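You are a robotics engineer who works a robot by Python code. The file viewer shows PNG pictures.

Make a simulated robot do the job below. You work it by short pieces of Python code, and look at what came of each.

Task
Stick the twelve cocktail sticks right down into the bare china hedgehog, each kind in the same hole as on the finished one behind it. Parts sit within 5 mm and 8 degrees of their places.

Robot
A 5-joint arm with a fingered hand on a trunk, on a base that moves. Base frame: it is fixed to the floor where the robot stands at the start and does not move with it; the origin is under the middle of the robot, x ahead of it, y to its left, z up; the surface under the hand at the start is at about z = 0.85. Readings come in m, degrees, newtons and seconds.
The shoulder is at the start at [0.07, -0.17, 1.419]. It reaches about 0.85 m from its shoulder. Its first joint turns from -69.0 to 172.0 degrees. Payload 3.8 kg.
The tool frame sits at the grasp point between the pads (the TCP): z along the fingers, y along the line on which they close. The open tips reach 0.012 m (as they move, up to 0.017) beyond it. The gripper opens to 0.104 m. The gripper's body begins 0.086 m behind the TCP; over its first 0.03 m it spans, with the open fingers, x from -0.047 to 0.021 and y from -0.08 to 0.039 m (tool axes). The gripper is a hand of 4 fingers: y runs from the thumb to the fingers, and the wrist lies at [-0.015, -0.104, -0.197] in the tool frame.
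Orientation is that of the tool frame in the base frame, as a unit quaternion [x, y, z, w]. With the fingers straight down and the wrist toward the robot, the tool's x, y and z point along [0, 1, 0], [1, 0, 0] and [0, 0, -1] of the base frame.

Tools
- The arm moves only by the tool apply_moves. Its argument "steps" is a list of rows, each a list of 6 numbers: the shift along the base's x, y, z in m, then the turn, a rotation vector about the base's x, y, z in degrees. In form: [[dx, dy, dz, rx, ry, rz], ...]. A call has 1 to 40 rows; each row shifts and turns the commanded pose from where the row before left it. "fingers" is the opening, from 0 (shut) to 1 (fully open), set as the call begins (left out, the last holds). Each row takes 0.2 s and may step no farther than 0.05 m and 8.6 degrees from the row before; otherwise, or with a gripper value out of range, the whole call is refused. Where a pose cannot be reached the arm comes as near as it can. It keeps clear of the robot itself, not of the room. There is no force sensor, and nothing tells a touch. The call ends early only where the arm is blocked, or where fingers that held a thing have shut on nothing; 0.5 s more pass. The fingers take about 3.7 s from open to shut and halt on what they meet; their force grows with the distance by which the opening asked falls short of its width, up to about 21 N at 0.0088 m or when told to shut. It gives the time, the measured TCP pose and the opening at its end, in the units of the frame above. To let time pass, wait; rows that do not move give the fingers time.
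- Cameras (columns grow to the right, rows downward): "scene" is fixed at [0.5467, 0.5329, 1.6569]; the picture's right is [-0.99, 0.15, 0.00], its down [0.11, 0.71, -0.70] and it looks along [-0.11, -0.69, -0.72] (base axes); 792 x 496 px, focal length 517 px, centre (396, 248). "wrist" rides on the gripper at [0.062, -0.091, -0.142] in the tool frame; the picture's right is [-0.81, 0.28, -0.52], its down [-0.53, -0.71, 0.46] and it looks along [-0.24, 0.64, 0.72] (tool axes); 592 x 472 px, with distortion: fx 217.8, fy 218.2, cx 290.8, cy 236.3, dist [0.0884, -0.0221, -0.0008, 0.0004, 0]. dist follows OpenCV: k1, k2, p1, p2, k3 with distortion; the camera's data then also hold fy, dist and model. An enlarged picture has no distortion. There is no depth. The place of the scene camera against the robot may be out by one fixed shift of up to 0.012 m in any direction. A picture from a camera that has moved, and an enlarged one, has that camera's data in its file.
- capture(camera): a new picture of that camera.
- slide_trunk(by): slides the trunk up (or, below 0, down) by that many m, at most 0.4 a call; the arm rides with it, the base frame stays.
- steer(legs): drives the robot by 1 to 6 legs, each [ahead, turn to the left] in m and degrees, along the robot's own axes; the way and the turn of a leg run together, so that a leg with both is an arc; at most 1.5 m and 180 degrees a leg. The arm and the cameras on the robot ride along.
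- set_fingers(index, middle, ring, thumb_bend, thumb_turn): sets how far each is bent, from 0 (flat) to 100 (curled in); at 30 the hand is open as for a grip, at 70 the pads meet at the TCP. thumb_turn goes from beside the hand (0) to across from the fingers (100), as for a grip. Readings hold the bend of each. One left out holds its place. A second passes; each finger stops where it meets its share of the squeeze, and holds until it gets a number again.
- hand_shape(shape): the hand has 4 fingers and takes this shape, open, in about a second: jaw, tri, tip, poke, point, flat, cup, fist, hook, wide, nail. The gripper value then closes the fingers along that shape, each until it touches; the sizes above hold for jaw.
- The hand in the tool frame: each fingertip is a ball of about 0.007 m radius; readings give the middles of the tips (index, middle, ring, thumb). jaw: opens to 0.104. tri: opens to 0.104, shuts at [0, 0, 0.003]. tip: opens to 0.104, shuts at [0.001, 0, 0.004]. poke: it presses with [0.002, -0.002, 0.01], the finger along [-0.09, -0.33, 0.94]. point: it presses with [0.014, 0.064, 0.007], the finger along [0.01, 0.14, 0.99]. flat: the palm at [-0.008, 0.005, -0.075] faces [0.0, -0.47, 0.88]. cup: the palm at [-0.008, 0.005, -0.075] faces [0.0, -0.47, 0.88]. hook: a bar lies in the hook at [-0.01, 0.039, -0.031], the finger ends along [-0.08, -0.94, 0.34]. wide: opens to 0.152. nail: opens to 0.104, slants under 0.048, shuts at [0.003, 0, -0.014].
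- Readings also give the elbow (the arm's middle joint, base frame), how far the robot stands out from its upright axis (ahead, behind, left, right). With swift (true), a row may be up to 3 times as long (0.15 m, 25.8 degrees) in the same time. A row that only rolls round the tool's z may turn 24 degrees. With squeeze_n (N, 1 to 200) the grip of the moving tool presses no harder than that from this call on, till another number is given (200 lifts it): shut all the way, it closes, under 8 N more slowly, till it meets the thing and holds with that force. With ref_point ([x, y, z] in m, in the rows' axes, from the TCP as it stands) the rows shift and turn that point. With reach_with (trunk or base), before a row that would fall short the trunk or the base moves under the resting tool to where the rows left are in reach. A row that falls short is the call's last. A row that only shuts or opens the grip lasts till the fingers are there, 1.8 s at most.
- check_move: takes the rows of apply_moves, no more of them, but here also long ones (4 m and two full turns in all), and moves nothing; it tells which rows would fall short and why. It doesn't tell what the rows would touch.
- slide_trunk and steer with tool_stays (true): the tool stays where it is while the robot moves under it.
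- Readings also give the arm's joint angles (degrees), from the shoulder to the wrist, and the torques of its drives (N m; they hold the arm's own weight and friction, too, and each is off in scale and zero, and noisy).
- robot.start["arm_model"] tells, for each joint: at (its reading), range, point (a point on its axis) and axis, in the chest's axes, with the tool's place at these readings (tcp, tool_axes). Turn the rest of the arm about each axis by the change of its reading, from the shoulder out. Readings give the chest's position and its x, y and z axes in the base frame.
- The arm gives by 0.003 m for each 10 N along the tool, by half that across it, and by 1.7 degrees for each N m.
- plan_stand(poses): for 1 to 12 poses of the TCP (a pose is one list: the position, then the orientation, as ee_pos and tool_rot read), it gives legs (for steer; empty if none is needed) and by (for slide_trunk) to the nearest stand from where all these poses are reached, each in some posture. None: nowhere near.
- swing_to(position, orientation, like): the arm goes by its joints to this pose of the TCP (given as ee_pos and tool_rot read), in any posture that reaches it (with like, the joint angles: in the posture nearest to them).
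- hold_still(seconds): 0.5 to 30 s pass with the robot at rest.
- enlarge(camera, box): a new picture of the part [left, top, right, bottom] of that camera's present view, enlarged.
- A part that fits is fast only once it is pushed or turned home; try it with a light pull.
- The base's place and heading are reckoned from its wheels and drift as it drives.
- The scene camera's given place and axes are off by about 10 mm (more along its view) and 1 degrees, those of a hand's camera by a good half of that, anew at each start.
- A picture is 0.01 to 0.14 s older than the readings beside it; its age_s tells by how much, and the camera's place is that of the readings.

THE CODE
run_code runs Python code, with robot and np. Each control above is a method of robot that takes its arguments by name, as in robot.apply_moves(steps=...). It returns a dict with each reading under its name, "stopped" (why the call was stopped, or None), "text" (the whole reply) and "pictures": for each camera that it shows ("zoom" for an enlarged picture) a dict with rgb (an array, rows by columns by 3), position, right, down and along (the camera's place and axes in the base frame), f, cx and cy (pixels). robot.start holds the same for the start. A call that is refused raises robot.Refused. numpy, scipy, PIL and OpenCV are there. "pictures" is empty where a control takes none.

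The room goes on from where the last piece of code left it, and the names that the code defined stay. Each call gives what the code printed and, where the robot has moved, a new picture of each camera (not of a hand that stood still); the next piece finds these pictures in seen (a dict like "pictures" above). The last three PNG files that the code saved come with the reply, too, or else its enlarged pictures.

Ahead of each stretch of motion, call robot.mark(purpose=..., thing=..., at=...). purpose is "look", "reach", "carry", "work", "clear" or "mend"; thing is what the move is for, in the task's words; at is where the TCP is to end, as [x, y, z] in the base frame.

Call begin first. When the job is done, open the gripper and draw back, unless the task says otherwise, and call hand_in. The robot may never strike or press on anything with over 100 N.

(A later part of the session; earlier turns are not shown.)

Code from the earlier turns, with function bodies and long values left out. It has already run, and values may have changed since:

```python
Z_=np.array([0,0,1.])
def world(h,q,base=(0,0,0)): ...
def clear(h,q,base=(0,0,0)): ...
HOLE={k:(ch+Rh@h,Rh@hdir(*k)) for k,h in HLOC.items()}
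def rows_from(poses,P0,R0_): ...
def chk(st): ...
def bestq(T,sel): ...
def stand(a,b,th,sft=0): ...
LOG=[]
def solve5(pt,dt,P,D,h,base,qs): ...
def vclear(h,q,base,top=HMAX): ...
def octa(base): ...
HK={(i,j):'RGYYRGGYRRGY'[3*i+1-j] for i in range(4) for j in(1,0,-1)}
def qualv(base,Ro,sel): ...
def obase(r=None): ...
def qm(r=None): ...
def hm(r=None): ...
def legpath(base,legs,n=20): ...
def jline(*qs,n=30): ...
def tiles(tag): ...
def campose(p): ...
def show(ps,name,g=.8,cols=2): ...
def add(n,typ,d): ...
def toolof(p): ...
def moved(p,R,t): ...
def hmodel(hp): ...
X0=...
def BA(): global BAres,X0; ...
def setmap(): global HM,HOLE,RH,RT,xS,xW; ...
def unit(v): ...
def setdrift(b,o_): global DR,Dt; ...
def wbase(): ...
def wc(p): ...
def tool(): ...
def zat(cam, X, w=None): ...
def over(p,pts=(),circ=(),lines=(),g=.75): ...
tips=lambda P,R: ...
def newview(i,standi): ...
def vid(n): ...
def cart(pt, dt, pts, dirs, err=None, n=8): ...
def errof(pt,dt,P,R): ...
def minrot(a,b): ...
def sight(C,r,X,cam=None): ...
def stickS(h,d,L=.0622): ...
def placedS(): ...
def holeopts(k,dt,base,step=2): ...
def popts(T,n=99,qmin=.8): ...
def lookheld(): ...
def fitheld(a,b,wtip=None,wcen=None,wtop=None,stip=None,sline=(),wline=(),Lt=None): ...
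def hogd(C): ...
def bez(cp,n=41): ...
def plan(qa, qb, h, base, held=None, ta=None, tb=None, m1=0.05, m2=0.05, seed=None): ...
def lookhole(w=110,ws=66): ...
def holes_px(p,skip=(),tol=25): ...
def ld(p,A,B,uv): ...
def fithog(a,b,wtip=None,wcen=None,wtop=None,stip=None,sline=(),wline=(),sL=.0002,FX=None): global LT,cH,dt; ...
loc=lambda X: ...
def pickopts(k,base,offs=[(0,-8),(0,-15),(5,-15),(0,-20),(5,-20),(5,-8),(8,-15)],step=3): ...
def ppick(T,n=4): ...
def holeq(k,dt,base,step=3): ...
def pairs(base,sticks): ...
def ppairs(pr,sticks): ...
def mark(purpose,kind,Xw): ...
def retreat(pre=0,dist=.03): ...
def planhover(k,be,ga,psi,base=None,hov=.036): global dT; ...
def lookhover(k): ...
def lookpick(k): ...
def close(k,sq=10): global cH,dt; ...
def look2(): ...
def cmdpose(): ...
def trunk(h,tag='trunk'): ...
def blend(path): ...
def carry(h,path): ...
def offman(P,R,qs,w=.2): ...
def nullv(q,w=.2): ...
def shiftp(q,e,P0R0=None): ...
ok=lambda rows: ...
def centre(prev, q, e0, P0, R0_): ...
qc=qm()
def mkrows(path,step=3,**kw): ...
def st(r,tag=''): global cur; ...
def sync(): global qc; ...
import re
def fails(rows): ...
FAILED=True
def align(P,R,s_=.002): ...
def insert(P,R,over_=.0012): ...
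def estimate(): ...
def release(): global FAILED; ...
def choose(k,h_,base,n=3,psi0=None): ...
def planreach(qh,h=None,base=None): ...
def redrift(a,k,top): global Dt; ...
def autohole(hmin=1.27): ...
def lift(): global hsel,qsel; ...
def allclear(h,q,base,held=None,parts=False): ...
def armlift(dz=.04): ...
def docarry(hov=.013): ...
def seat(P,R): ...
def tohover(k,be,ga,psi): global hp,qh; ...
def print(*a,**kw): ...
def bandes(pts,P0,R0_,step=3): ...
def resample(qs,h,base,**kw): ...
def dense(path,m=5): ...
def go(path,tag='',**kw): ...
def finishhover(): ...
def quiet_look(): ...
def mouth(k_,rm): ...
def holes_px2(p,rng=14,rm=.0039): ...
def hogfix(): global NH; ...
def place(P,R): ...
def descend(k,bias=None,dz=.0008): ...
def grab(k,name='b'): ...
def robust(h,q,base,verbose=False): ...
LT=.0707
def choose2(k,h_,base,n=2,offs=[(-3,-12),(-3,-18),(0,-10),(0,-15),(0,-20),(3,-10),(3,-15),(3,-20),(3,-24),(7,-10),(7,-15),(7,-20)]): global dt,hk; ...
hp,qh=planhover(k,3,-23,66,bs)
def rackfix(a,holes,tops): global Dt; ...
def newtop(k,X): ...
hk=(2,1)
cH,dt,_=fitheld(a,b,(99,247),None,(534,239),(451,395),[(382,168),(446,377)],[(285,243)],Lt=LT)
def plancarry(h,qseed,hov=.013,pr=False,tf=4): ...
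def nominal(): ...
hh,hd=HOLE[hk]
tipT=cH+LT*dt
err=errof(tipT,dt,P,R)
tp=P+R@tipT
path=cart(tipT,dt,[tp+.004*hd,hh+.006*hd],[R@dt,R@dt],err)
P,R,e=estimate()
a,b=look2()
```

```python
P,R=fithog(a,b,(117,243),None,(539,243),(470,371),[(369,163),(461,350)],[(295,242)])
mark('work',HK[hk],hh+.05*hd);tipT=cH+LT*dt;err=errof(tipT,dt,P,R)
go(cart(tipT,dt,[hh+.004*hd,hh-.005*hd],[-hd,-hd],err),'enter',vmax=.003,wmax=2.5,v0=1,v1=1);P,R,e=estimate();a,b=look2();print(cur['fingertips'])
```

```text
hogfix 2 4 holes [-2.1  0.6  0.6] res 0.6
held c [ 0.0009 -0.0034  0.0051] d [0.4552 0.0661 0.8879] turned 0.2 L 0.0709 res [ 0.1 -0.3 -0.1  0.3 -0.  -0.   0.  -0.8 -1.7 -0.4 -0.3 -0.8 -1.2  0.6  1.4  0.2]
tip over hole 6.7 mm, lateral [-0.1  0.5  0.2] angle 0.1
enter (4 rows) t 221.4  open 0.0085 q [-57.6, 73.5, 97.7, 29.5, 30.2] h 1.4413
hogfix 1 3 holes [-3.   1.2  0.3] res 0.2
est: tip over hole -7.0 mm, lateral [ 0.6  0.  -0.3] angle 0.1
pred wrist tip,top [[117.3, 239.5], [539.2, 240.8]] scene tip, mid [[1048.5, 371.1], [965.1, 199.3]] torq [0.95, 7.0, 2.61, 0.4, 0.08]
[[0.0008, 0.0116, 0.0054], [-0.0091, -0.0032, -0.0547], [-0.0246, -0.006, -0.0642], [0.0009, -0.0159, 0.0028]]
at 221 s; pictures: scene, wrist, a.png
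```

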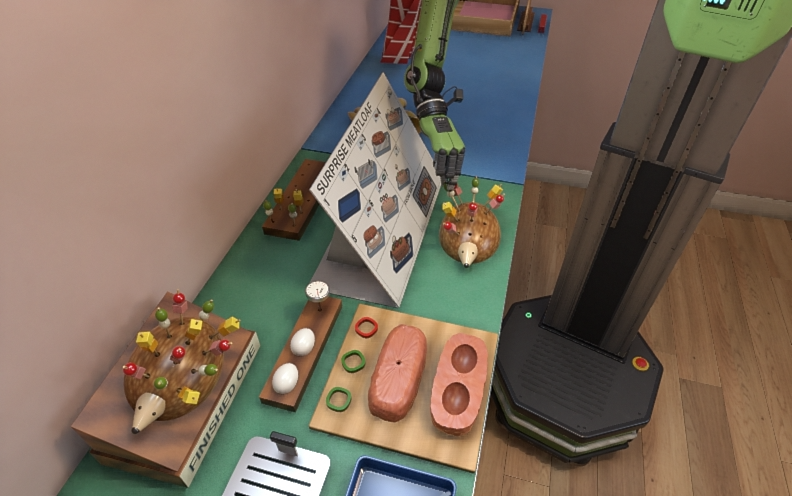

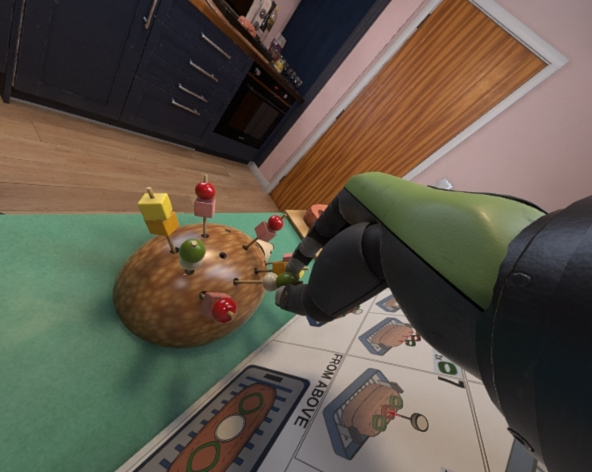

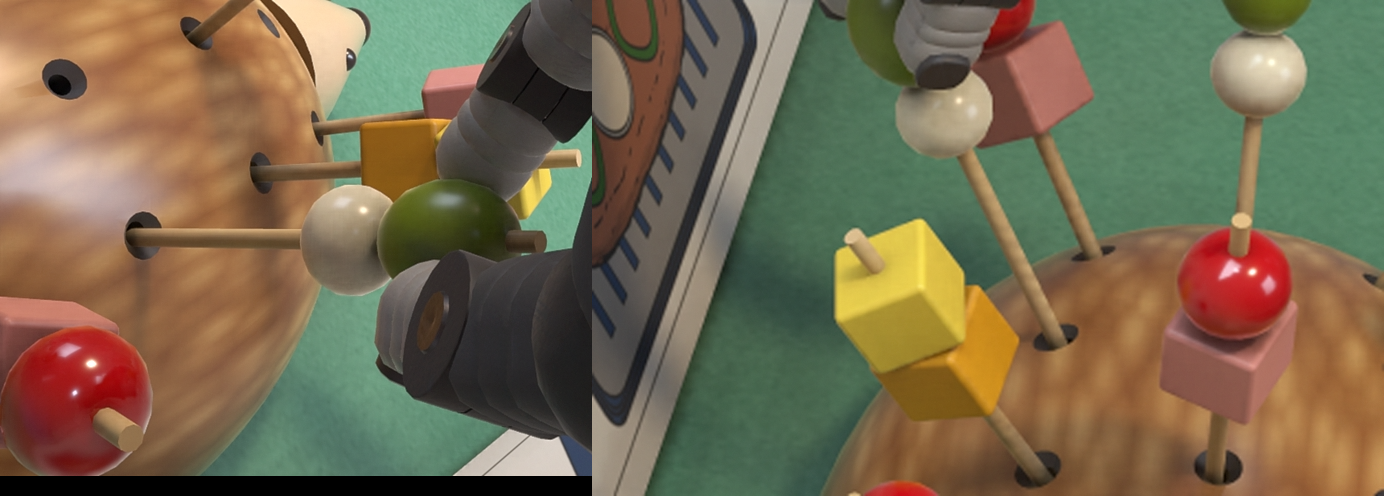

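```python
def insert(P,R,over_=.0008):
    hh,hd=HOLE[hk];tipT=cH+LT*dt;err=errof(tipT,dt,P,R);s0=(P+R@tipT-hh)@hd;mark('work',HK[hk],hh+.05*hd)
    path=cart(tipT,dt,[hh+(s0-.003)*hd,hh-(.0229+over_)*hd],[-hd,-hd],err);c=np.array([allclear(hm(),q,wbase(),None,1) for q in path]).min(0);print('clear',c.round(3));assert c[0]>.01 and c[1]>-.002
    go(path,'insert',vmax=.0045,wmax=2.5,v0=.7,v1=.7,ramp=.005)
seat(P,R);release();show([zat('scene',X0['hog'][:3]+.025*Z_,100)],'c',.9)
choose2(('N',1),(2,0),wbase(),4)
```

```text
clear [0.042 0.002 0.157]
insert (7 rows) t 223.2  open 0.0084 q [-57.1, 70.8, 104.1, 13.4, 39.1] h 1.4413
hogfix 2 2 holes [-1.2  0.1 -0.3] res 0.2
est: tip over hole -22.4 mm, lateral [ 0.9 -0.2 -0.5] angle 0.2
slid px [2 0] 0.67
open t 224.6  open 0.0255 q [-57.1, 70.8, 104.1, 13.4, 39.1] h 1.4413
retreat (7 rows) t 226.5  open 0.0257 q [-57.7, 75.9, 94.6, 37.7, 26.3] h 1.4413
   ('N', 1) (2, 0) be 3 ga -10 psi 84 h 1.231 clear 33 Q 1.10 hole 0.70 h 1.478 psi 78
   ('N', 1) (2, 0) be 7 ga -20 psi 93 h 1.266 clear 33 Q 1.10 hole 0.69 h 1.477 psi 90
   ('N', 1) (2, 0) be -3 ga -12 psi 81 h 1.239 clear 23 Q 0.77 hole 0.67 h 1.479 psi 92
   ('N', 1) (2, 0) be 3 ga -15 psi 87 h 1.249 clear 31 Q 1.03 hole 0.60 h 1.478 psi 88
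at 226 s; pictures: scene, wrist, b.png, c.png
```

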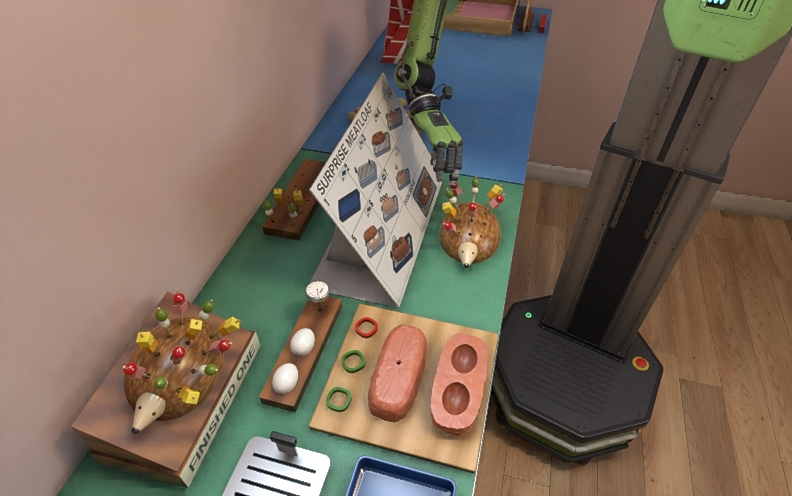

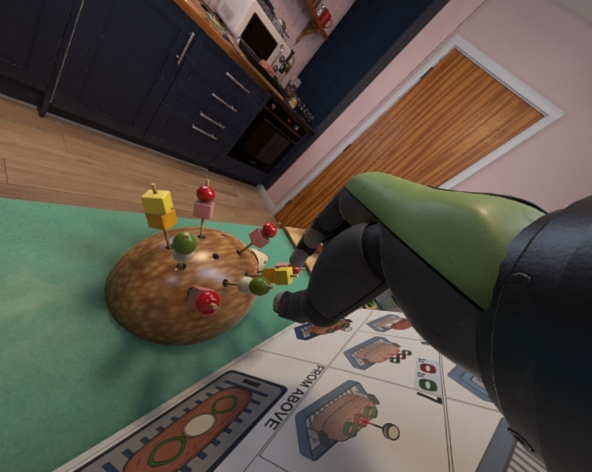

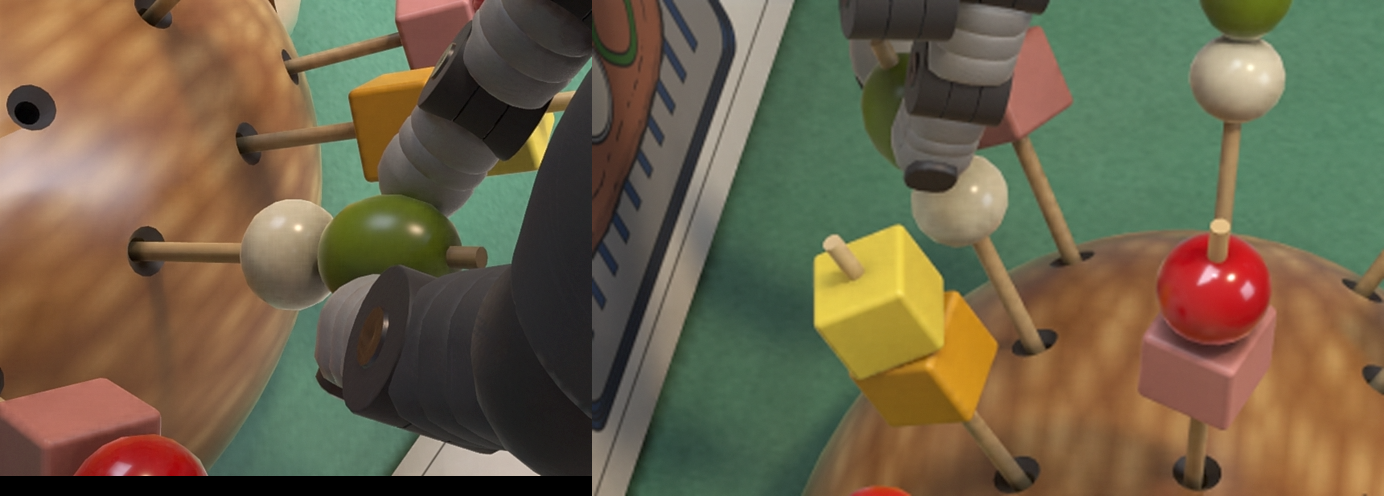

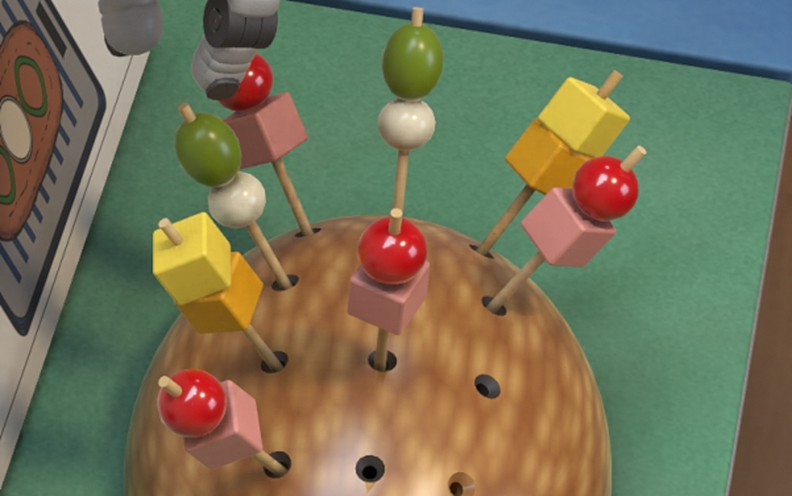

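```python
keep=hk,dt;hk=(2,0)
for dx,dy in[(.2,.0),(.22,.05),(.3,0),(.3,.05),(.38,0),(.38,.05),(.38,.11)]:
    dt=unit([dx,dy,np.sqrt(1-dx*dx-dy*dy)]);H=holeopts(hk,dt,wbase(),1);H=H[H[:,1]<1.485]
    for x in H[np.argsort(-H[:,-1])][:1]:print(dx,dy,np.round(robust(x[1],x[2:7],wbase(),True),1),end='');popts(x[None],qmin=-9)
hk,dt=keep
```

```text
0.2 0.0 [0.7 4.4 0.7 6.6]   psi   85 h 1.479 [-56.  53. 118. -11.  20.] clear 110 cw 0.88 ca -0.71 sight 28 nb 5 Q 0.9
0.22 0.05 [0.8 4.4 0.7 6.2]   psi   81 h 1.479 [-55.  50. 121. -19.  20.] clear 111 cw 0.90 ca -0.68 sight 27 nb 5 Q 0.9
0.3 0 [0.7 4.4 0.9 6.4]   psi   94 h 1.479 [-57.  52. 117.  -8.   8.] clear 110 cw 0.84 ca -0.68 sight 29 nb 7 Q 0.9
0.3 0.05 [0.7 4.4 0.7 6. ]   psi   90 h 1.479 [-56.  50. 120. -15.   9.] clear 111 cw 0.87 ca -0.67 sight 27 nb 6 Q 0.9
0.38 0 [0.6 4.4 1.1 6.2]   psi  101 h 1.480 [-57.  51. 116.  -4.  -1.] clear 111 cw 0.78 ca -0.65 sight 30 nb 9 Q 0.9
0.38 0.05 [0.6 4.4 1.  6. ]   psi   99 h 1.479 [-57.  50. 118. -10.  -1.] clear 112 cw 0.84 ca -0.67 sight 29 nb 8 Q 0.9
0.38 0.11 [0.6 4.5 0.8 5.6]   psi   95 h 1.478 [-55.  47. 122. -19.  -0.] clear 113 cw 0.85 ca -0.63 sight 27 nb 7 Q 0.9
at 226 s; pictures: none, as the robot has not moved
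```

```python
def autohole(hmin=1.27):
    T=holeopts(hk,dt,wbase(),1);T=T[(T[:,-1]>.45)&(T[:,1]<1.483)];L=[]
    for r in T[np.argsort(-T[:,-1])][:14]:
        rb=robust(r[1],r[2:7],wbase());L.append((min(r[-1],rb,1.3)-.001*np.abs(r[2:7]-qc).sum()-3*max(0,hmin-r[1]),rb,r))
    L.sort(key=lambda x:-x[0])
    for sc,rb,r in L[:2]:print('score %.2f robust %.2f'%(sc,rb),end='');popts(r[None],qmin=0)
    return L[0]
close.__defaults__=(7,)
k=('N',1);tohover(k,3,-16,88);a=lookhover(k)
```

```text
grasp 1.251 [-51.8 102.9  56.2  43.   63.7] hover [-51.6 105.1  49.4  56.8  56.8] 0.0 clear [ 0.03 14.  ] (49, 18)
plan: length 0.46, clear env/hog/self [ 26.  18. 167.] at [4 0 0] zmax 1.188
   band [ 0.2  0.1  0.3  0.2  0.  -0.3 -0.6]
to hover (18 rows) t 228.1  open 0.0257 q [-55.5, 92.8, 96.8, 36.3, 37.1] h 1.4421
    out of reach, approached as far as the arm can: row 5 (row 5: the arm can't take that pose from this posture; short by 0.021 m and 2.0 degrees) cmd-fk [ 1.2 -0.3  3.6]
Traceback (most recent call last):
  File "code61", line 31, in go
    if i<len(path)-1: go(blend(np.array(path[i:])),tag,tries=tries-1,**kw)
                      ~~^^^^^^^^^^^^^^^^^^^^^^^^^^^^^^^^^^^^^^^^^^^^^^^^^^
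  File "code76", line 5, in go
    def go(path,tag='',**kw): return _go(dense(path) if len(path)<100 and np.abs(np.diff(path,axis=0)).max()>1 else path,tag,**kw)
                                     ~~~^^^^^^^^^^^^^^^^^^^^^^^^^^^^^^^^^^^^^^^^^^^^^^^^^^^^^^^^^^^^^^^^^^^^^^^^^^^^^^^^^^^^^^^^^^
  File "code61", line 15, in go
    pts=resample(path,hm(),obase(),**kw);P0,R0_,_=world(hm(),path[0],obase());es=bandes(pts,P0,R0_)
                                                                                 ~~~~~~^^^^^^^^^^^^
  File "code73", line 17, in bandes
    if c is None: raise RuntimeError('no band at row %d of %d %s: %s'%(i,n,pts[i].round(0),chk(rows_from([shiftp(q,e)[:2] for q,e in zip(pts[:i+1],np.interp(np.arange(i+1),I,E))],P0,R0_))))
                  ^^^^^^^^^^^^^^^^^^^^^^^^^^^^^^^^^^^^^^^^^^^^^^^^^^^^^^^^^^^^^^^^^^^^^^^^^^^^^^^^^^^^^^^^^^^^^^^^^^^^^^^^^^^^^^^^^^^^^^^^^^^^^^^^^^^^^^^^^^^^^^^^^^^^^^^^^^^^^^^^^^^^^^^^^^^
RuntimeError: no band at row 5 of 16 [-48. 102.  79.  63.  46.]: would fall short: row 4, 6 (row 4: the arm can't take that pose from this posture; short by 0.021 m and 1.0 degrees; the last pose is in reach with the trunk moved by -0.45 m; with reach_with the robot looks for a place from which the rows are in reach)
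at 228 s; pictures: scene, wrist
```

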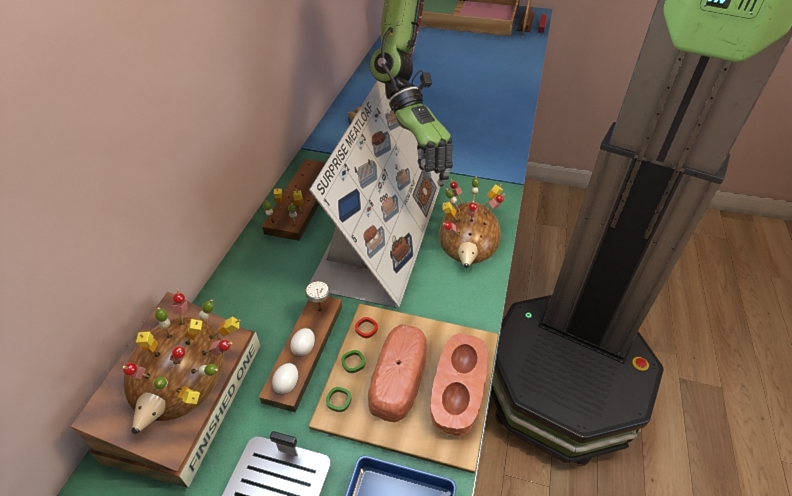

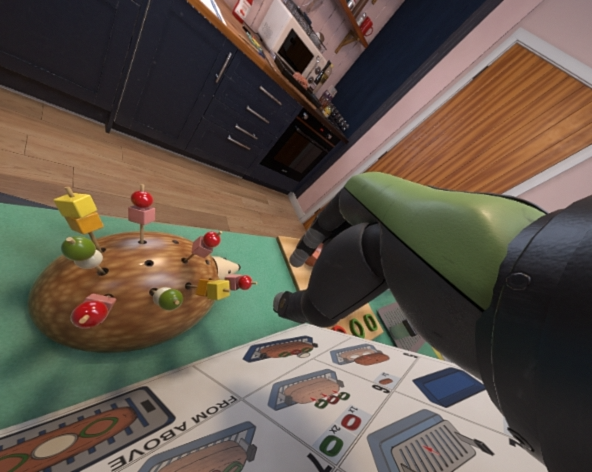

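```python
def _go(path,tag='',fingers=None,squeeze=None,pre=0,tries=3,**kw):
    global qc,FAILED
    pts=resample(path,hm(),obase(),**kw);P0,R0_,_=world(hm(),path[0],obase())
    if FAILED or len(pts)>10: P0=P0+(cmdpose()-(P0+np.array(cur['fingertips'])@R0_.T)).mean(0)
    try: es=bandes(pts,P0,R0_)
    except RuntimeError: es=bandes(pts,P0,R0_,step=1)
    rows=[[0.]*6]*pre+rows_from([shiftp(q,e)[:2] for q,e in zip(pts,es)],P0,R0_);assert len(rows)<=40,len(rows);c=chk(rows)
    if not c.startswith('every'): raise RuntimeError('NOT RUN '+c)
    a={}
    if fingers is not None:a['fingers']=fingers
    if squeeze is not None:a['squeeze_n']=squeeze
    r=st(robot.apply_moves(steps=rows,**a),tag+' (%d rows)'%len(rows));qc=np.array(path[-1]);FAILED='out of reach' in r['text']
    if r['stopped']: qc=qm();raise RuntimeError(str(r['stopped'])+r['text'])
    if FAILED:
        print('   ',re.search('out of reach.*',r['text']).group(0));sync();i=int(np.abs(np.array(path)-qc).sum(1).argmin())
        if tries==0 or np.abs(path[i]-qc).max()>4 or tag in('insert','align','enter'):raise RuntimeError('fell short')
        if i<len(path)-1: go(blend(np.array(path[i:])),tag,tries=tries-1,**kw)
sync();path,c=plan(qc,qh,hm(),wbase());assert c[0]>.025 and c[1]>.01
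go(path,'to hover',vmax=.034,wmax=6,v0=.35,v1=.4);trunk(hp);a=lookhover(k)
```

```text
plan: length 0.38, clear env/hog/self [ 42.  64. 168.] at [47  0 80] zmax 1.180
   band [-0.2  0.5 -1.1 -0.9 -1.1 -1.6]
to hover (15 rows) t 231.7  open 0.0257 q [-51.6, 105.2, 48.8, 57.4, 57.0] h 1.44
trunk t 234.4  open 0.0257 q [-51.6, 105.2, 48.9, 57.4, 57.0] h 1.2518
pinch - item [0.0001 0.0004 0.0394]
pred top [[376.3 230.5]] holes {('N', 0): [336.2, 160.7], ('N', 1): [197.5, 242.4], ('N', 2): [15.1, 349.8], ('F', 0): [414.6, 340.7], ('F', 1): [288.0, 445.7], ('F', 2): [122.0, 583.4]}
at 234 s; pictures: scene, wrist, a.png
```

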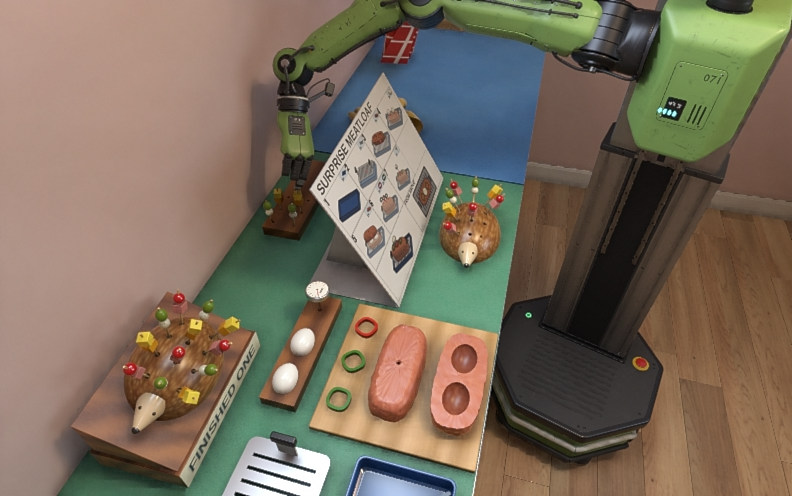

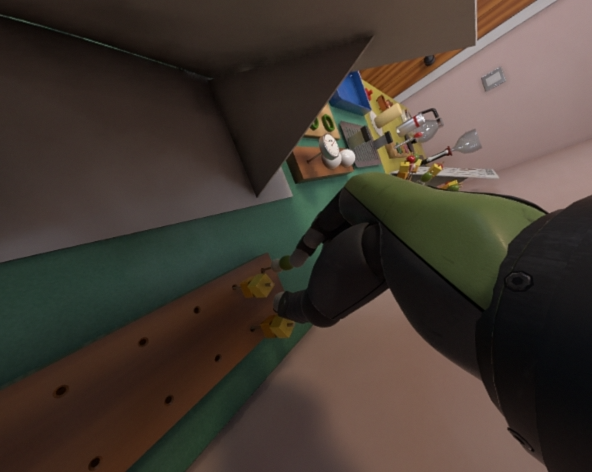

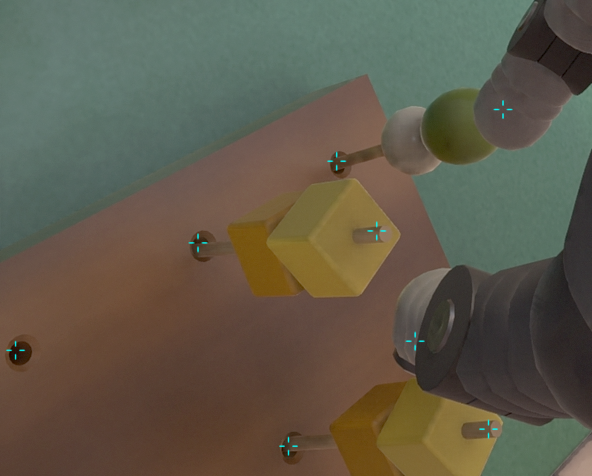

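```python
import inspect
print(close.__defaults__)
redrift(a,k,(380,235));descend(k);grab(k)
```

```text
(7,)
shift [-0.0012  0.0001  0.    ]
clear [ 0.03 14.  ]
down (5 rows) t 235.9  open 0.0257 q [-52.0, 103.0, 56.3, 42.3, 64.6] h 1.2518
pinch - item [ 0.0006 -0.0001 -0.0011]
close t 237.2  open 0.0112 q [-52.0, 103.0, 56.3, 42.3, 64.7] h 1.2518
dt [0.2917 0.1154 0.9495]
at 237 s; pictures: scene, wrist, b.png
```

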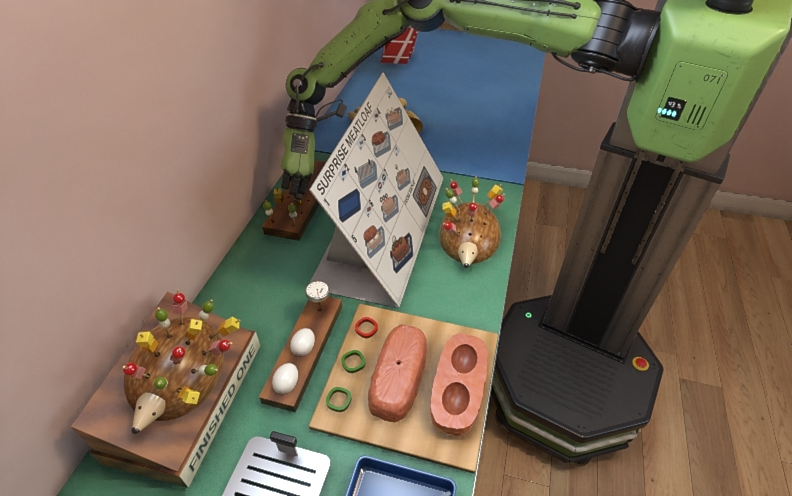

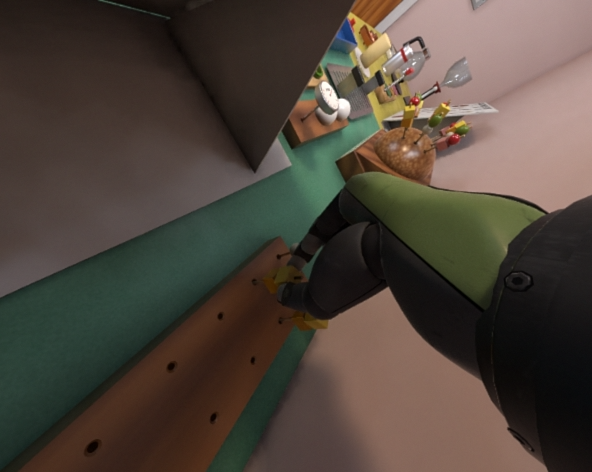

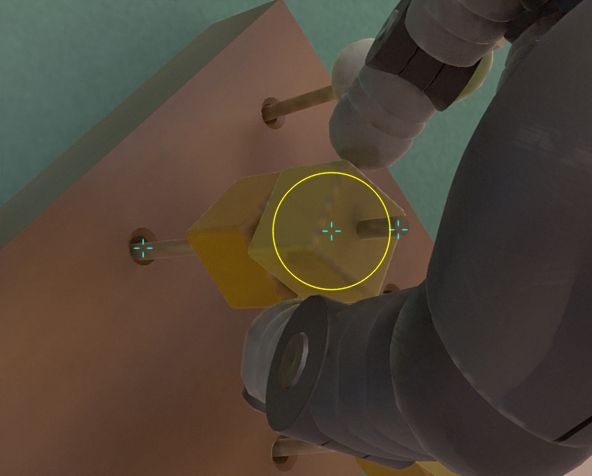

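```python
hk=(2,0);lift();a,b=look2()
```

```text
score 0.46 robust 0.71   psi   82 h 1.478 [-54.  47. 123. -27.  13.] clear 113 cw 0.87 ca -0.59 sight 25 nb 5 Q 0.9
score 0.45 robust 0.70   psi   81 h 1.480 [-53.  46. 123. -27.  13.] clear 113 cw 0.81 ca -0.54 sight 25 nb 4 Q 1.0
lift t 240.3  open 0.0096 q [-52.0, 103.0, 56.3, 42.4, 64.6] h 1.4785
pred wrist tip,top [[150.5, 253.4], [504.7, 220.4]] scene tip, mid [[1018.6, 403.5], [976.8, 186.1]] torq [9.62, 10.93, -4.84, 0.12, 0.13]
at 240 s; pictures: scene, wrist, a.png
```

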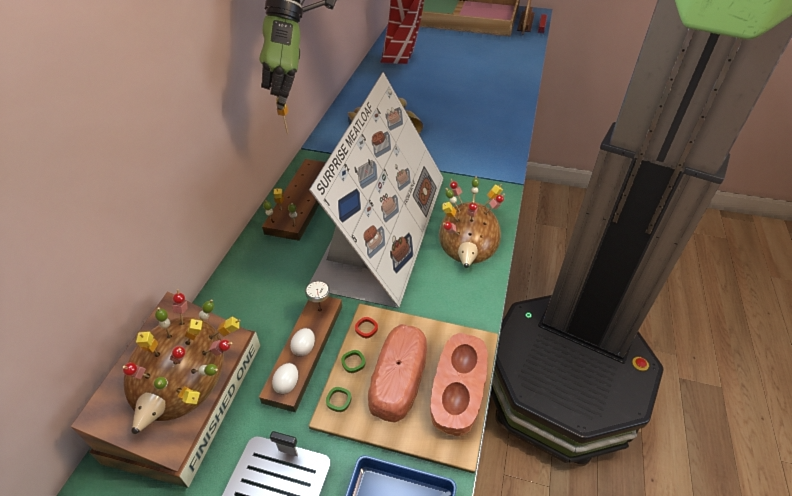

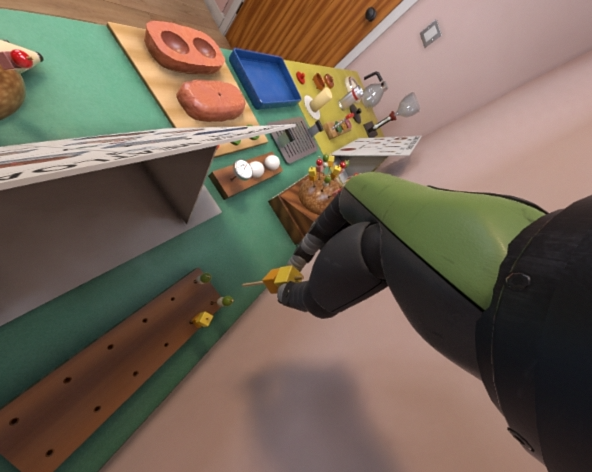

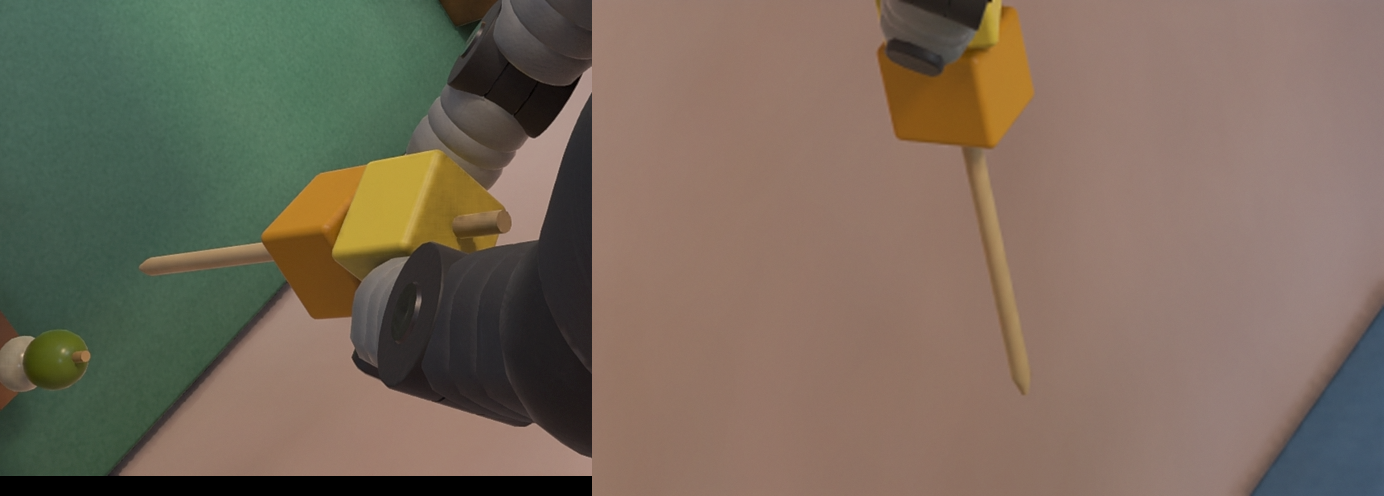

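```python
print(LT)
cH,dt,_=fitheld(a,b,(139,268),None,(504,221.5),(1025-592,394),[(974-592,152),(998-592,268)],[(255,253.5)],Lt=LT)
print(robust(hm(),qsel,wbase(),True))
sc,rb,r=autohole(1.3)
path,c=plancarry(hm(),qsel,.013,pr=True)
```

```text
0.07088903584310163
held c [ 0.0007 -0.0007  0.0033] d [0.302  0.0763 0.9502] L 0.0709 scene off [ 2.2 -2.7] sd [0.0036 0.0033 0.0001] res [-0.2 -0.2 -0.4  0.3 -0.3 -0.  -0.   0.1 -0.   0.  -0.1  0.1  0.2 -0.2  0.2]
[0.6435 4.379  1.0255 6.0083]
score 0.44 robust 0.68   psi   88 h 1.479 [-55.  49. 121. -19.  10.] clear 112 cw 0.90 ca -0.67 sight 27 nb 6 Q 0.9
score 0.34 robust 0.57   psi   89 h 1.477 [-55.  50. 121. -19.  10.] clear 112 cw 0.95 ca -0.71 sight 27 nb 6 Q 0.8
home [-52.  42. 119. -23.  10.] [0.097 0.004 0.093] hover [-62.  67. 120.  -5.   6.] [0.132 0.031 0.149] 34
plan: length 0.55, clear env/hog/self [ 37.  14. 149.] at [57 80 80] zmax 1.208
at 240 s; pictures: none, as the robot has not moved
```

```python
docarry(hov=.013);a,b=look2()
```

```text
home [-52.  42. 119. -23.  10.] [0.097 0.004 0.093] hover [-62.  67. 120.  -5.   6.] [0.132 0.031 0.149] 34
plan: length 0.55, clear env/hog/self [ 37.  14. 149.] at [57 80 80] zmax 1.208
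   band [-0.2  0.2  0.5  0.3  0.6  1.1  1.5  1.2  1.5  1.5  1.2  1.2  1.4]
carry (35 rows) t 247.7  open 0.0092 q [-61.8, 67.1, 120.2, -5.7, 5.8] h 1.4774
pred wrist tip,top [[144.7, 259.4], [509.9, 212.7]] scene tip, mid [[969.7, 382.2], [994.8, 194.8]] torq [-2.05, 5.98, 4.86, 0.5, 0.1]
at 248 s; pictures: scene, wrist, a.png
```

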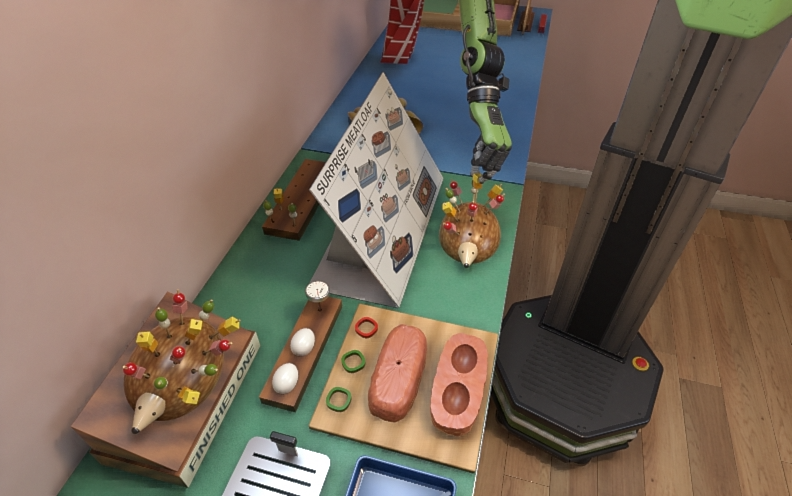

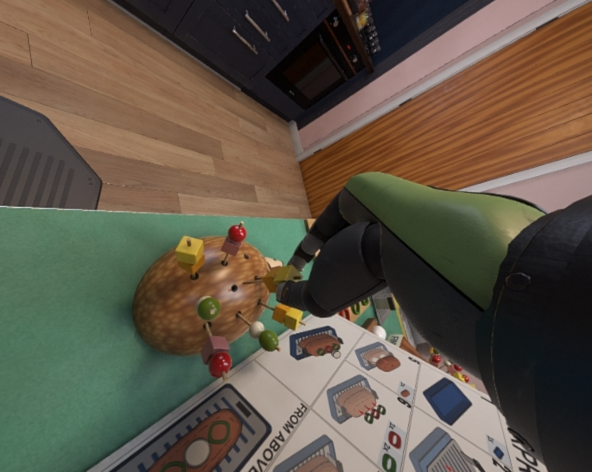

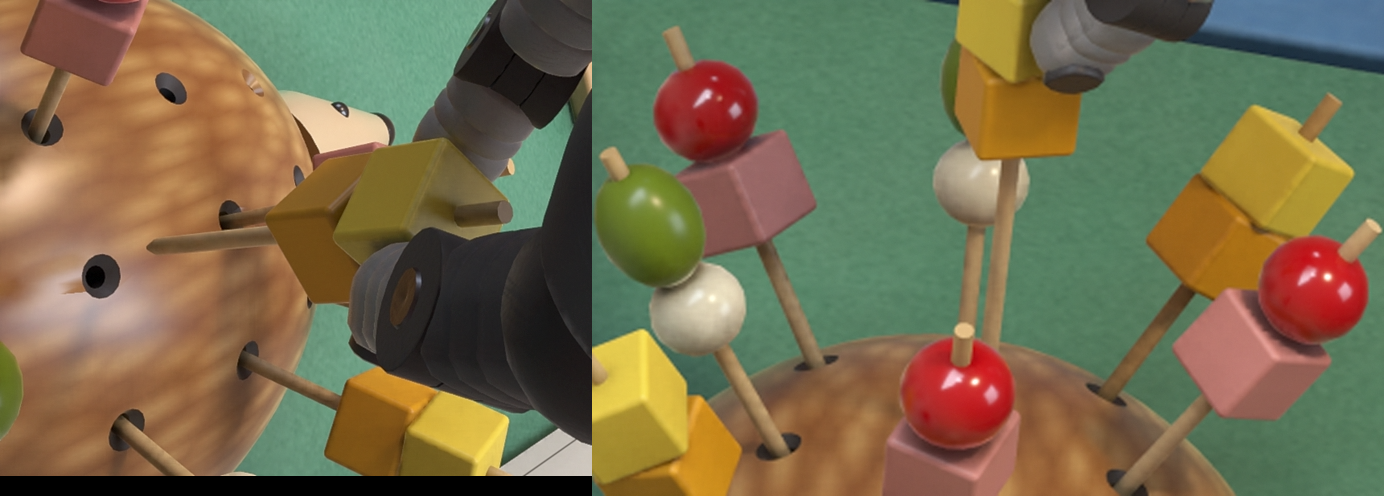

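```python
P,R=fithog(a,b,(146,247.5),None,(505,212.5),None,[(1010-592,165),(1001-592,255),(991.5-592,340)],[(262,235.5)])
print(robust(hm(),qsel,wbase(),True))
```

```text
hogfix 2 2 holes [-0.4  0.3  0.2] res 0.2
held c [ 0.0018 -0.0012  0.0024] d [0.3017 0.1063 0.9475] turned 1.7 L 0.0708 res [ 0.9 -0.4 -0.8 -0.2 -0.   0.3 -0.  -0.4 -1.1  0.1 -0.1 -0.3  0.8  0.8  0.1]
tip over hole 12.9 mm, lateral [-2.9  3.2  0.3] angle 1.9
[0.7324 4.381  0.7171 5.8342]
at 248 s; pictures: 6070_zoom.png
```

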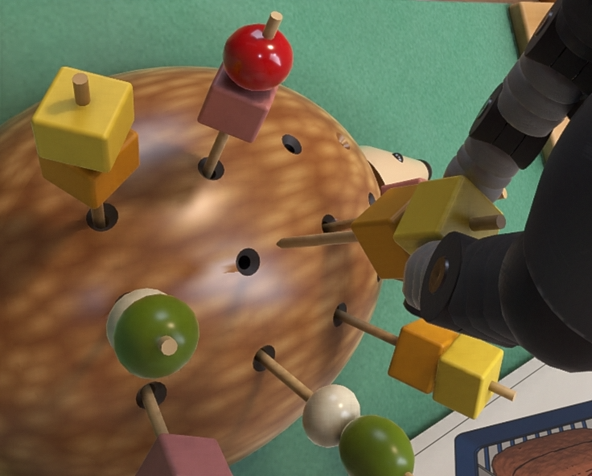

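```python
align(P,R,.004);P,R,e=estimate();a,b=look2()
```

```text
align (8 rows) t 249.8  open 0.0091 q [-57.4, 56.4, 122.7, -18.4, 11.0] h 1.4778
hogfix 1 3 holes [1.3 1.1 0.6] res 2.1
est: tip over hole 4.2 mm, lateral [-0.1 -0.9 -0.1] angle 0.1
pred wrist tip,top [[147.9, 254.3], [507.5, 220.2]] scene tip, mid [[970.9, 380.8], [995.1, 196.0]] torq [-3.64, 5.56, 5.71, 0.48, 0.07]
at 250 s; pictures: scene, wrist, a.png
```

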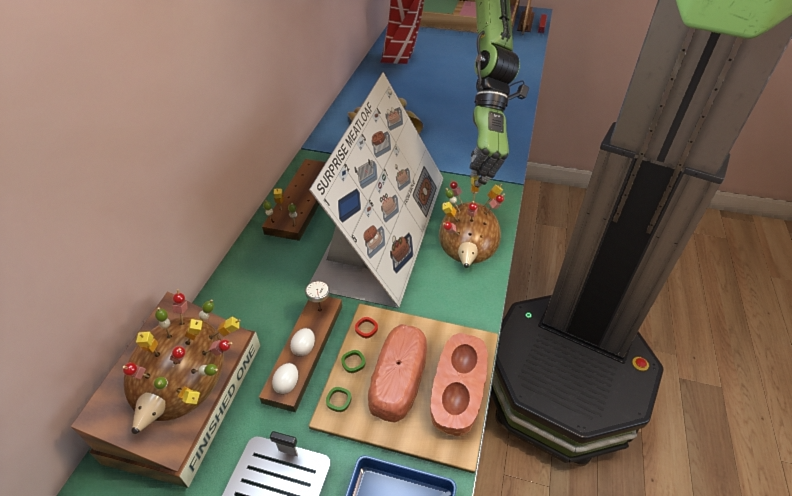

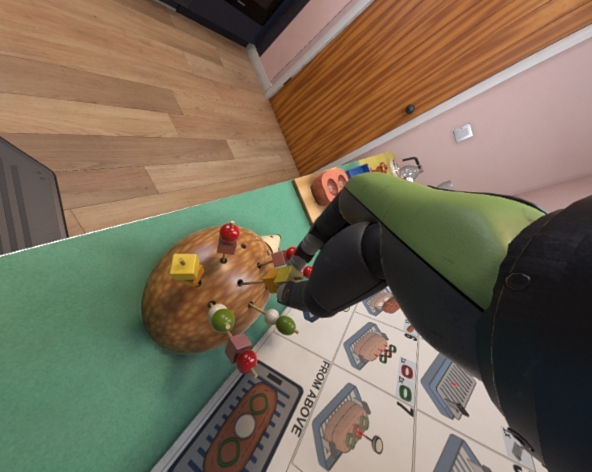

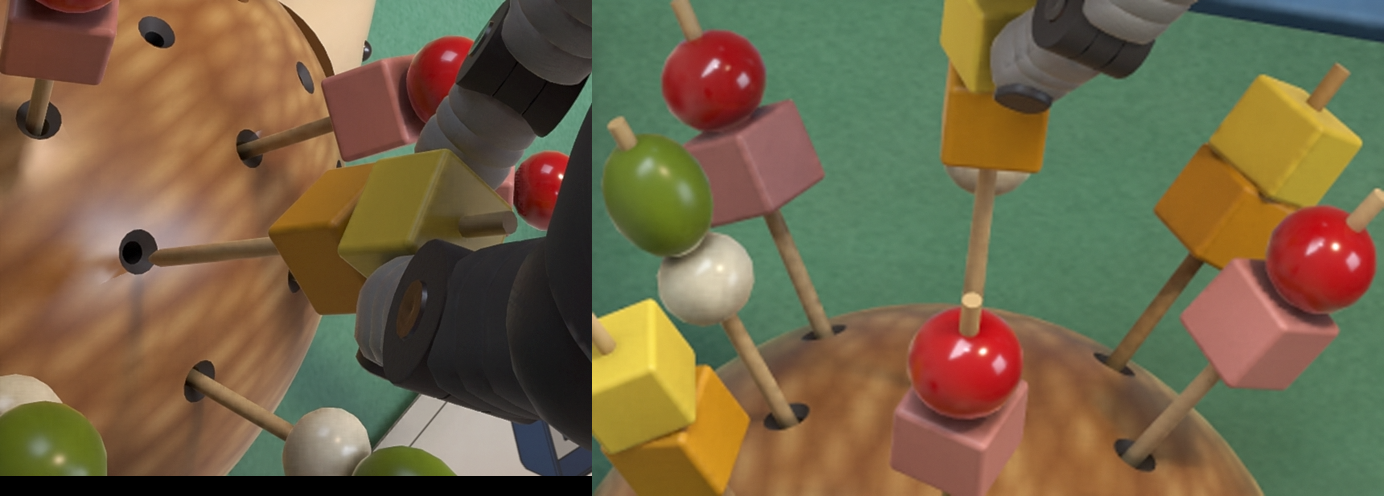

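```python
P,R=fithog(a,b,(150,258.5),None,(508.5,222),None,[(987-592,175),(981-592,235),(974.5-592,290)],[(262,248)])
hh,hd=HOLE[hk];e=P+R@(cH+LT*dt)-hh;assert np.linalg.norm(e-(e@hd)*hd)<.0025
seat(P,R)
```

```text
hogfix 1 2 holes [1.3 1.  0.6] res 0.4
held c [ 0.0015 -0.0015  0.0024] d [0.2982 0.1035 0.9489] turned 0.3 L 0.0708 res [-0.3 -0.2  0.  -0.2 -0.  -0.   0.  -0.4 -0.   0.3  0.6 -1.6  0.5  1.4  0.7]
tip over hole 4.4 mm, lateral [ 0.5 -1.4 -0.1] angle 0.2
clear [0.097 0.003 0.091]
insert (9 rows) t 251.8  open 0.0091 q [-50.1, 40.8, 120.6, -28.3, 11.5] h 1.4792
hogfix 0 2 holes [ 0.7 -1.2 -0.2] res 0.9
est: tip over hole -23.2 mm, lateral [0.6 0.8 0.1] angle 0.2
slid px [7 1] 0.77
at 252 s; pictures: scene, wrist, b.png
```

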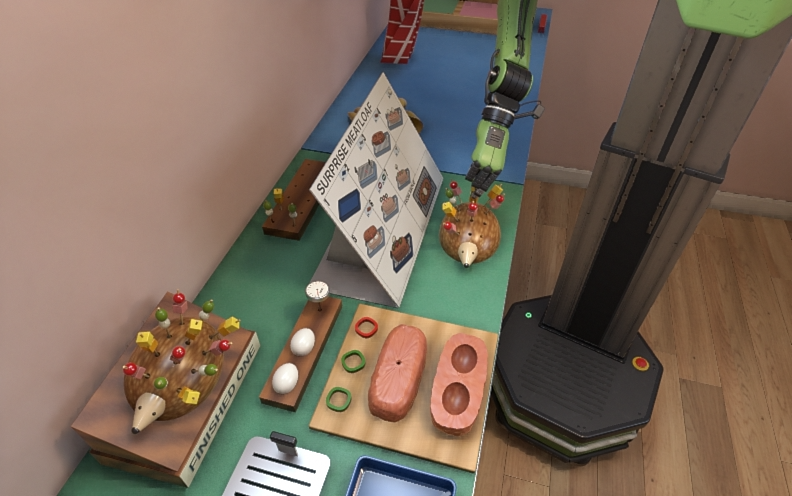

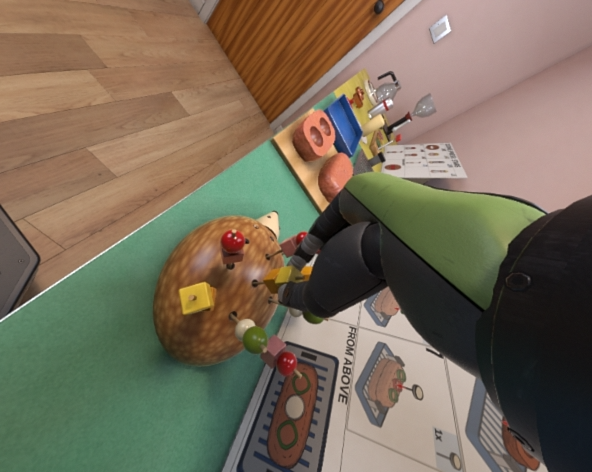

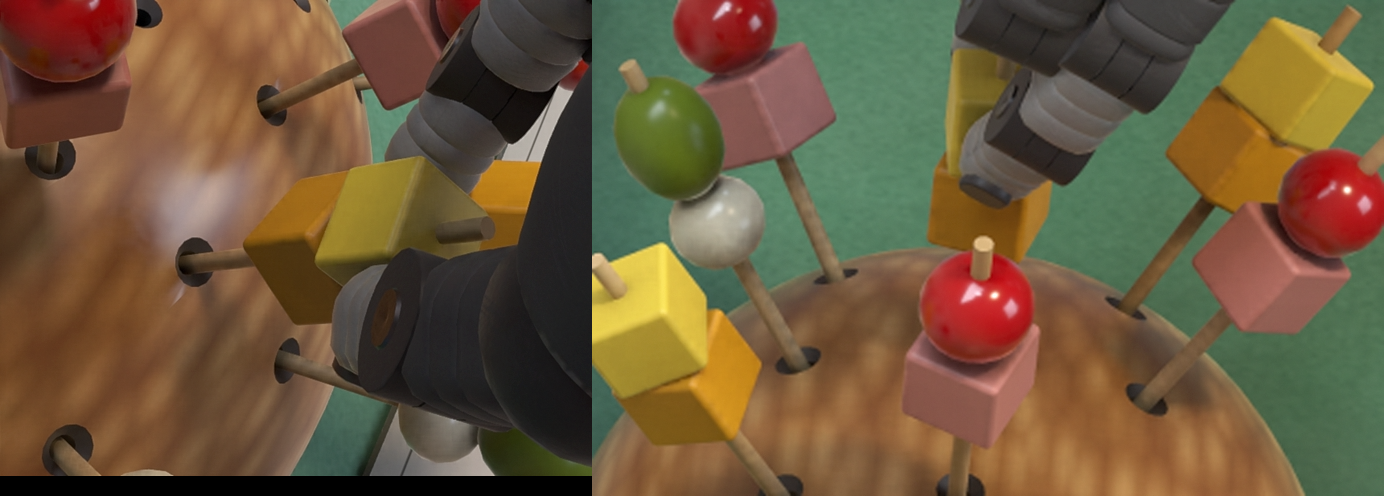

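```python
release()
show([zat('scene',HOLE[(1,0)][0]+[0,0,.02],90)],'a')
print(wbase())
for leg in ([0,0],[.005,2],[.01,4]):
    bs=legpath(wbase(),[leg])[-1] if leg[1] else wbase();print(leg,np.round(bs,3))
    for k_,h_ in ((('F',1),(0,-1)),(('N',0),(1,-1)),(('F',0),(0,0)),(('N',0),(0,0)),(('F',0),(1,-1))):choose2(k_,h_,tuple(bs),2)
```

```text
open t 253.5  open 0.0243 q [-50.2, 40.8, 120.4, -28.2, 11.4] h 1.4786
retreat (5 rows) t 255.0  open 0.0243 q [-57.9, 58.0, 123.0, -18.0, 11.4] h 1.4785
(np.float64(-0.11562911723306288), np.float64(-0.2999825028901499), np.float64(51.44308412116665))
[0, 0] [-0.116 -0.3   51.443]
   ('F', 1) (0, -1) be 0 ga -15 psi 69 h 1.214 clear 22 Q 0.73 hole 0.72 h 1.419 psi 110
   ('F', 1) (0, -1) be 0 ga -20 psi 72 h 1.230 clear 22 Q 0.73 hole 0.67 h 1.426 psi 114
   ('N', 0) (1, -1) be 0 ga -10 psi 75 h 1.218 clear 22 Q 0.73 hole 0.59 h 1.429 psi 96
   ('N', 0) (1, -1) be 3 ga -10 psi 81 h 1.205 clear 26 Q 0.87 hole 0.41 h 1.424 psi 100
   ('F', 0) (0, 0) be 3 ga -15 psi 60 h 1.200 clear 24 Q 0.80 hole 1.36 h 1.431 psi 64
   ('F', 0) (0, 0) be 7 ga -20 psi 72 h 1.196 clear 24 Q 0.80 hole 1.41 h 1.453 psi 76
   ('N', 0) (0, 0) be 7 ga -10 psi 84 h 1.207 clear 30 Q 1.00 hole 1.56 h 1.474 psi 50
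   ('N', 0) (0, 0) be 7 ga -15 psi 87 h 1.227 clear 30 Q 1.00 hole 1.44 h 1.479 psi 60
   ('F', 0) (1, -1) be 0 ga -15 psi 48 h 1.232 clear 22 Q 0.72 hole 0.27 h 1.443 psi 104
   ('F', 0) (1, -1) be 3 ga -10 psi 54 h 1.190 clear 21 Q 0.70 hole 0.18 h 1.446 psi 104
[0.005, 2] [-0.113 -0.296 53.443]
   ('F', 1) (0, -1) be 0 ga -15 psi 69 h 1.235 clear 25 Q 0.83 hole 1.14 h 1.426 psi 108
   ('F', 1) (0, -1) be 3 ga -15 psi 69 h 1.238 clear 30 Q 1.00 hole 0.95 h 1.454 psi 116
   ('N', 0) (1, -1) be 0 ga -10 psi 81 h 1.222 clear 25 Q 0.83 hole 0.86 h 1.479 psi 98
   ('N', 0) (1, -1) be 3 ga -10 psi 81 h 1.229 clear 29 Q 0.97 hole 0.79 h 1.461 psi 102
   ('F', 0) (0, 0) be 3 ga -15 psi 60 h 1.220 clear 27 Q 0.90 hole 1.37 h 1.433 psi 62
   ('F', 0) (0, 0) be 7 ga -20 psi 75 h 1.209 clear 26 Q 0.87 hole 1.40 h 1.450 psi 74
   ('N', 0) (0, 0) be 7 ga -15 psi 93 h 1.234 clear 32 Q 1.07 hole 1.47 h 1.470 psi 56
   ('N', 0) (0, 0) be 7 ga -20 psi 96 h 1.248 clear 30 Q 1.00 hole 1.42 h 1.450 psi 64
   ('F', 0) (1, -1) be 0 ga -15 psi 51 h 1.241 clear 24 Q 0.80 hole 0.60 h 1.431 psi 106
   ('F', 0) (1, -1) be 3 ga -10 psi 57 h 1.200 clear 23 Q 0.77 hole 0.59 h 1.473 psi 106
[0.01, 4] [-0.11  -0.292 55.443]
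   ('F', 1) (0, -1) be 3 ga -15 psi 69 h 1.255 clear 33 Q 1.10 hole 1.31 h 1.466 psi 114
   ('F', 1) (0, -1) be 7 ga -20 psi 84 h 1.247 clear 32 Q 1.07 hole 1.14 h 1.456 psi 128
   ('N', 0) (1, -1) be 3 ga -20 psi 93 h 1.265 clear 26 Q 0.87 hole 0.95 h 1.449 psi 114
   ('N', 0) (1, -1) be 7 ga -10 psi 96 h 1.216 clear 29 Q 0.91 hole 0.94 h 1.448 psi 108
   ('F', 0) (0, 0) be 3 ga -15 psi 63 h 1.230 clear 29 Q 0.97 hole 1.38 h 1.432 psi 60
   ('F', 0) (0, 0) be 7 ga -20 psi 75 h 1.228 clear 30 Q 0.93 hole 1.40 h 1.452 psi 72
   ('N', 0) (0, 0) be 7 ga -20 psi 96 h 1.268 clear 32 Q 1.07 hole 1.44 h 1.435 psi 60
   ('N', 0) (0, 0) be 7 ga -15 psi 102 h 1.229 clear 32 Q 1.03 hole 1.52 h 1.466 psi 52
   ('F', 0) (1, -1) be -3 ga -12 psi 45 h 1.259 clear 22 Q 0.73 hole 1.41 h 1.466 psi 102
   ('F', 0) (1, -1) be 7 ga -10 psi 66 h 1.186 clear 19 Q 0.63 hole 0.87 h 1.445 psi 114
at 255 s; pictures: scene, wrist, a.png
```

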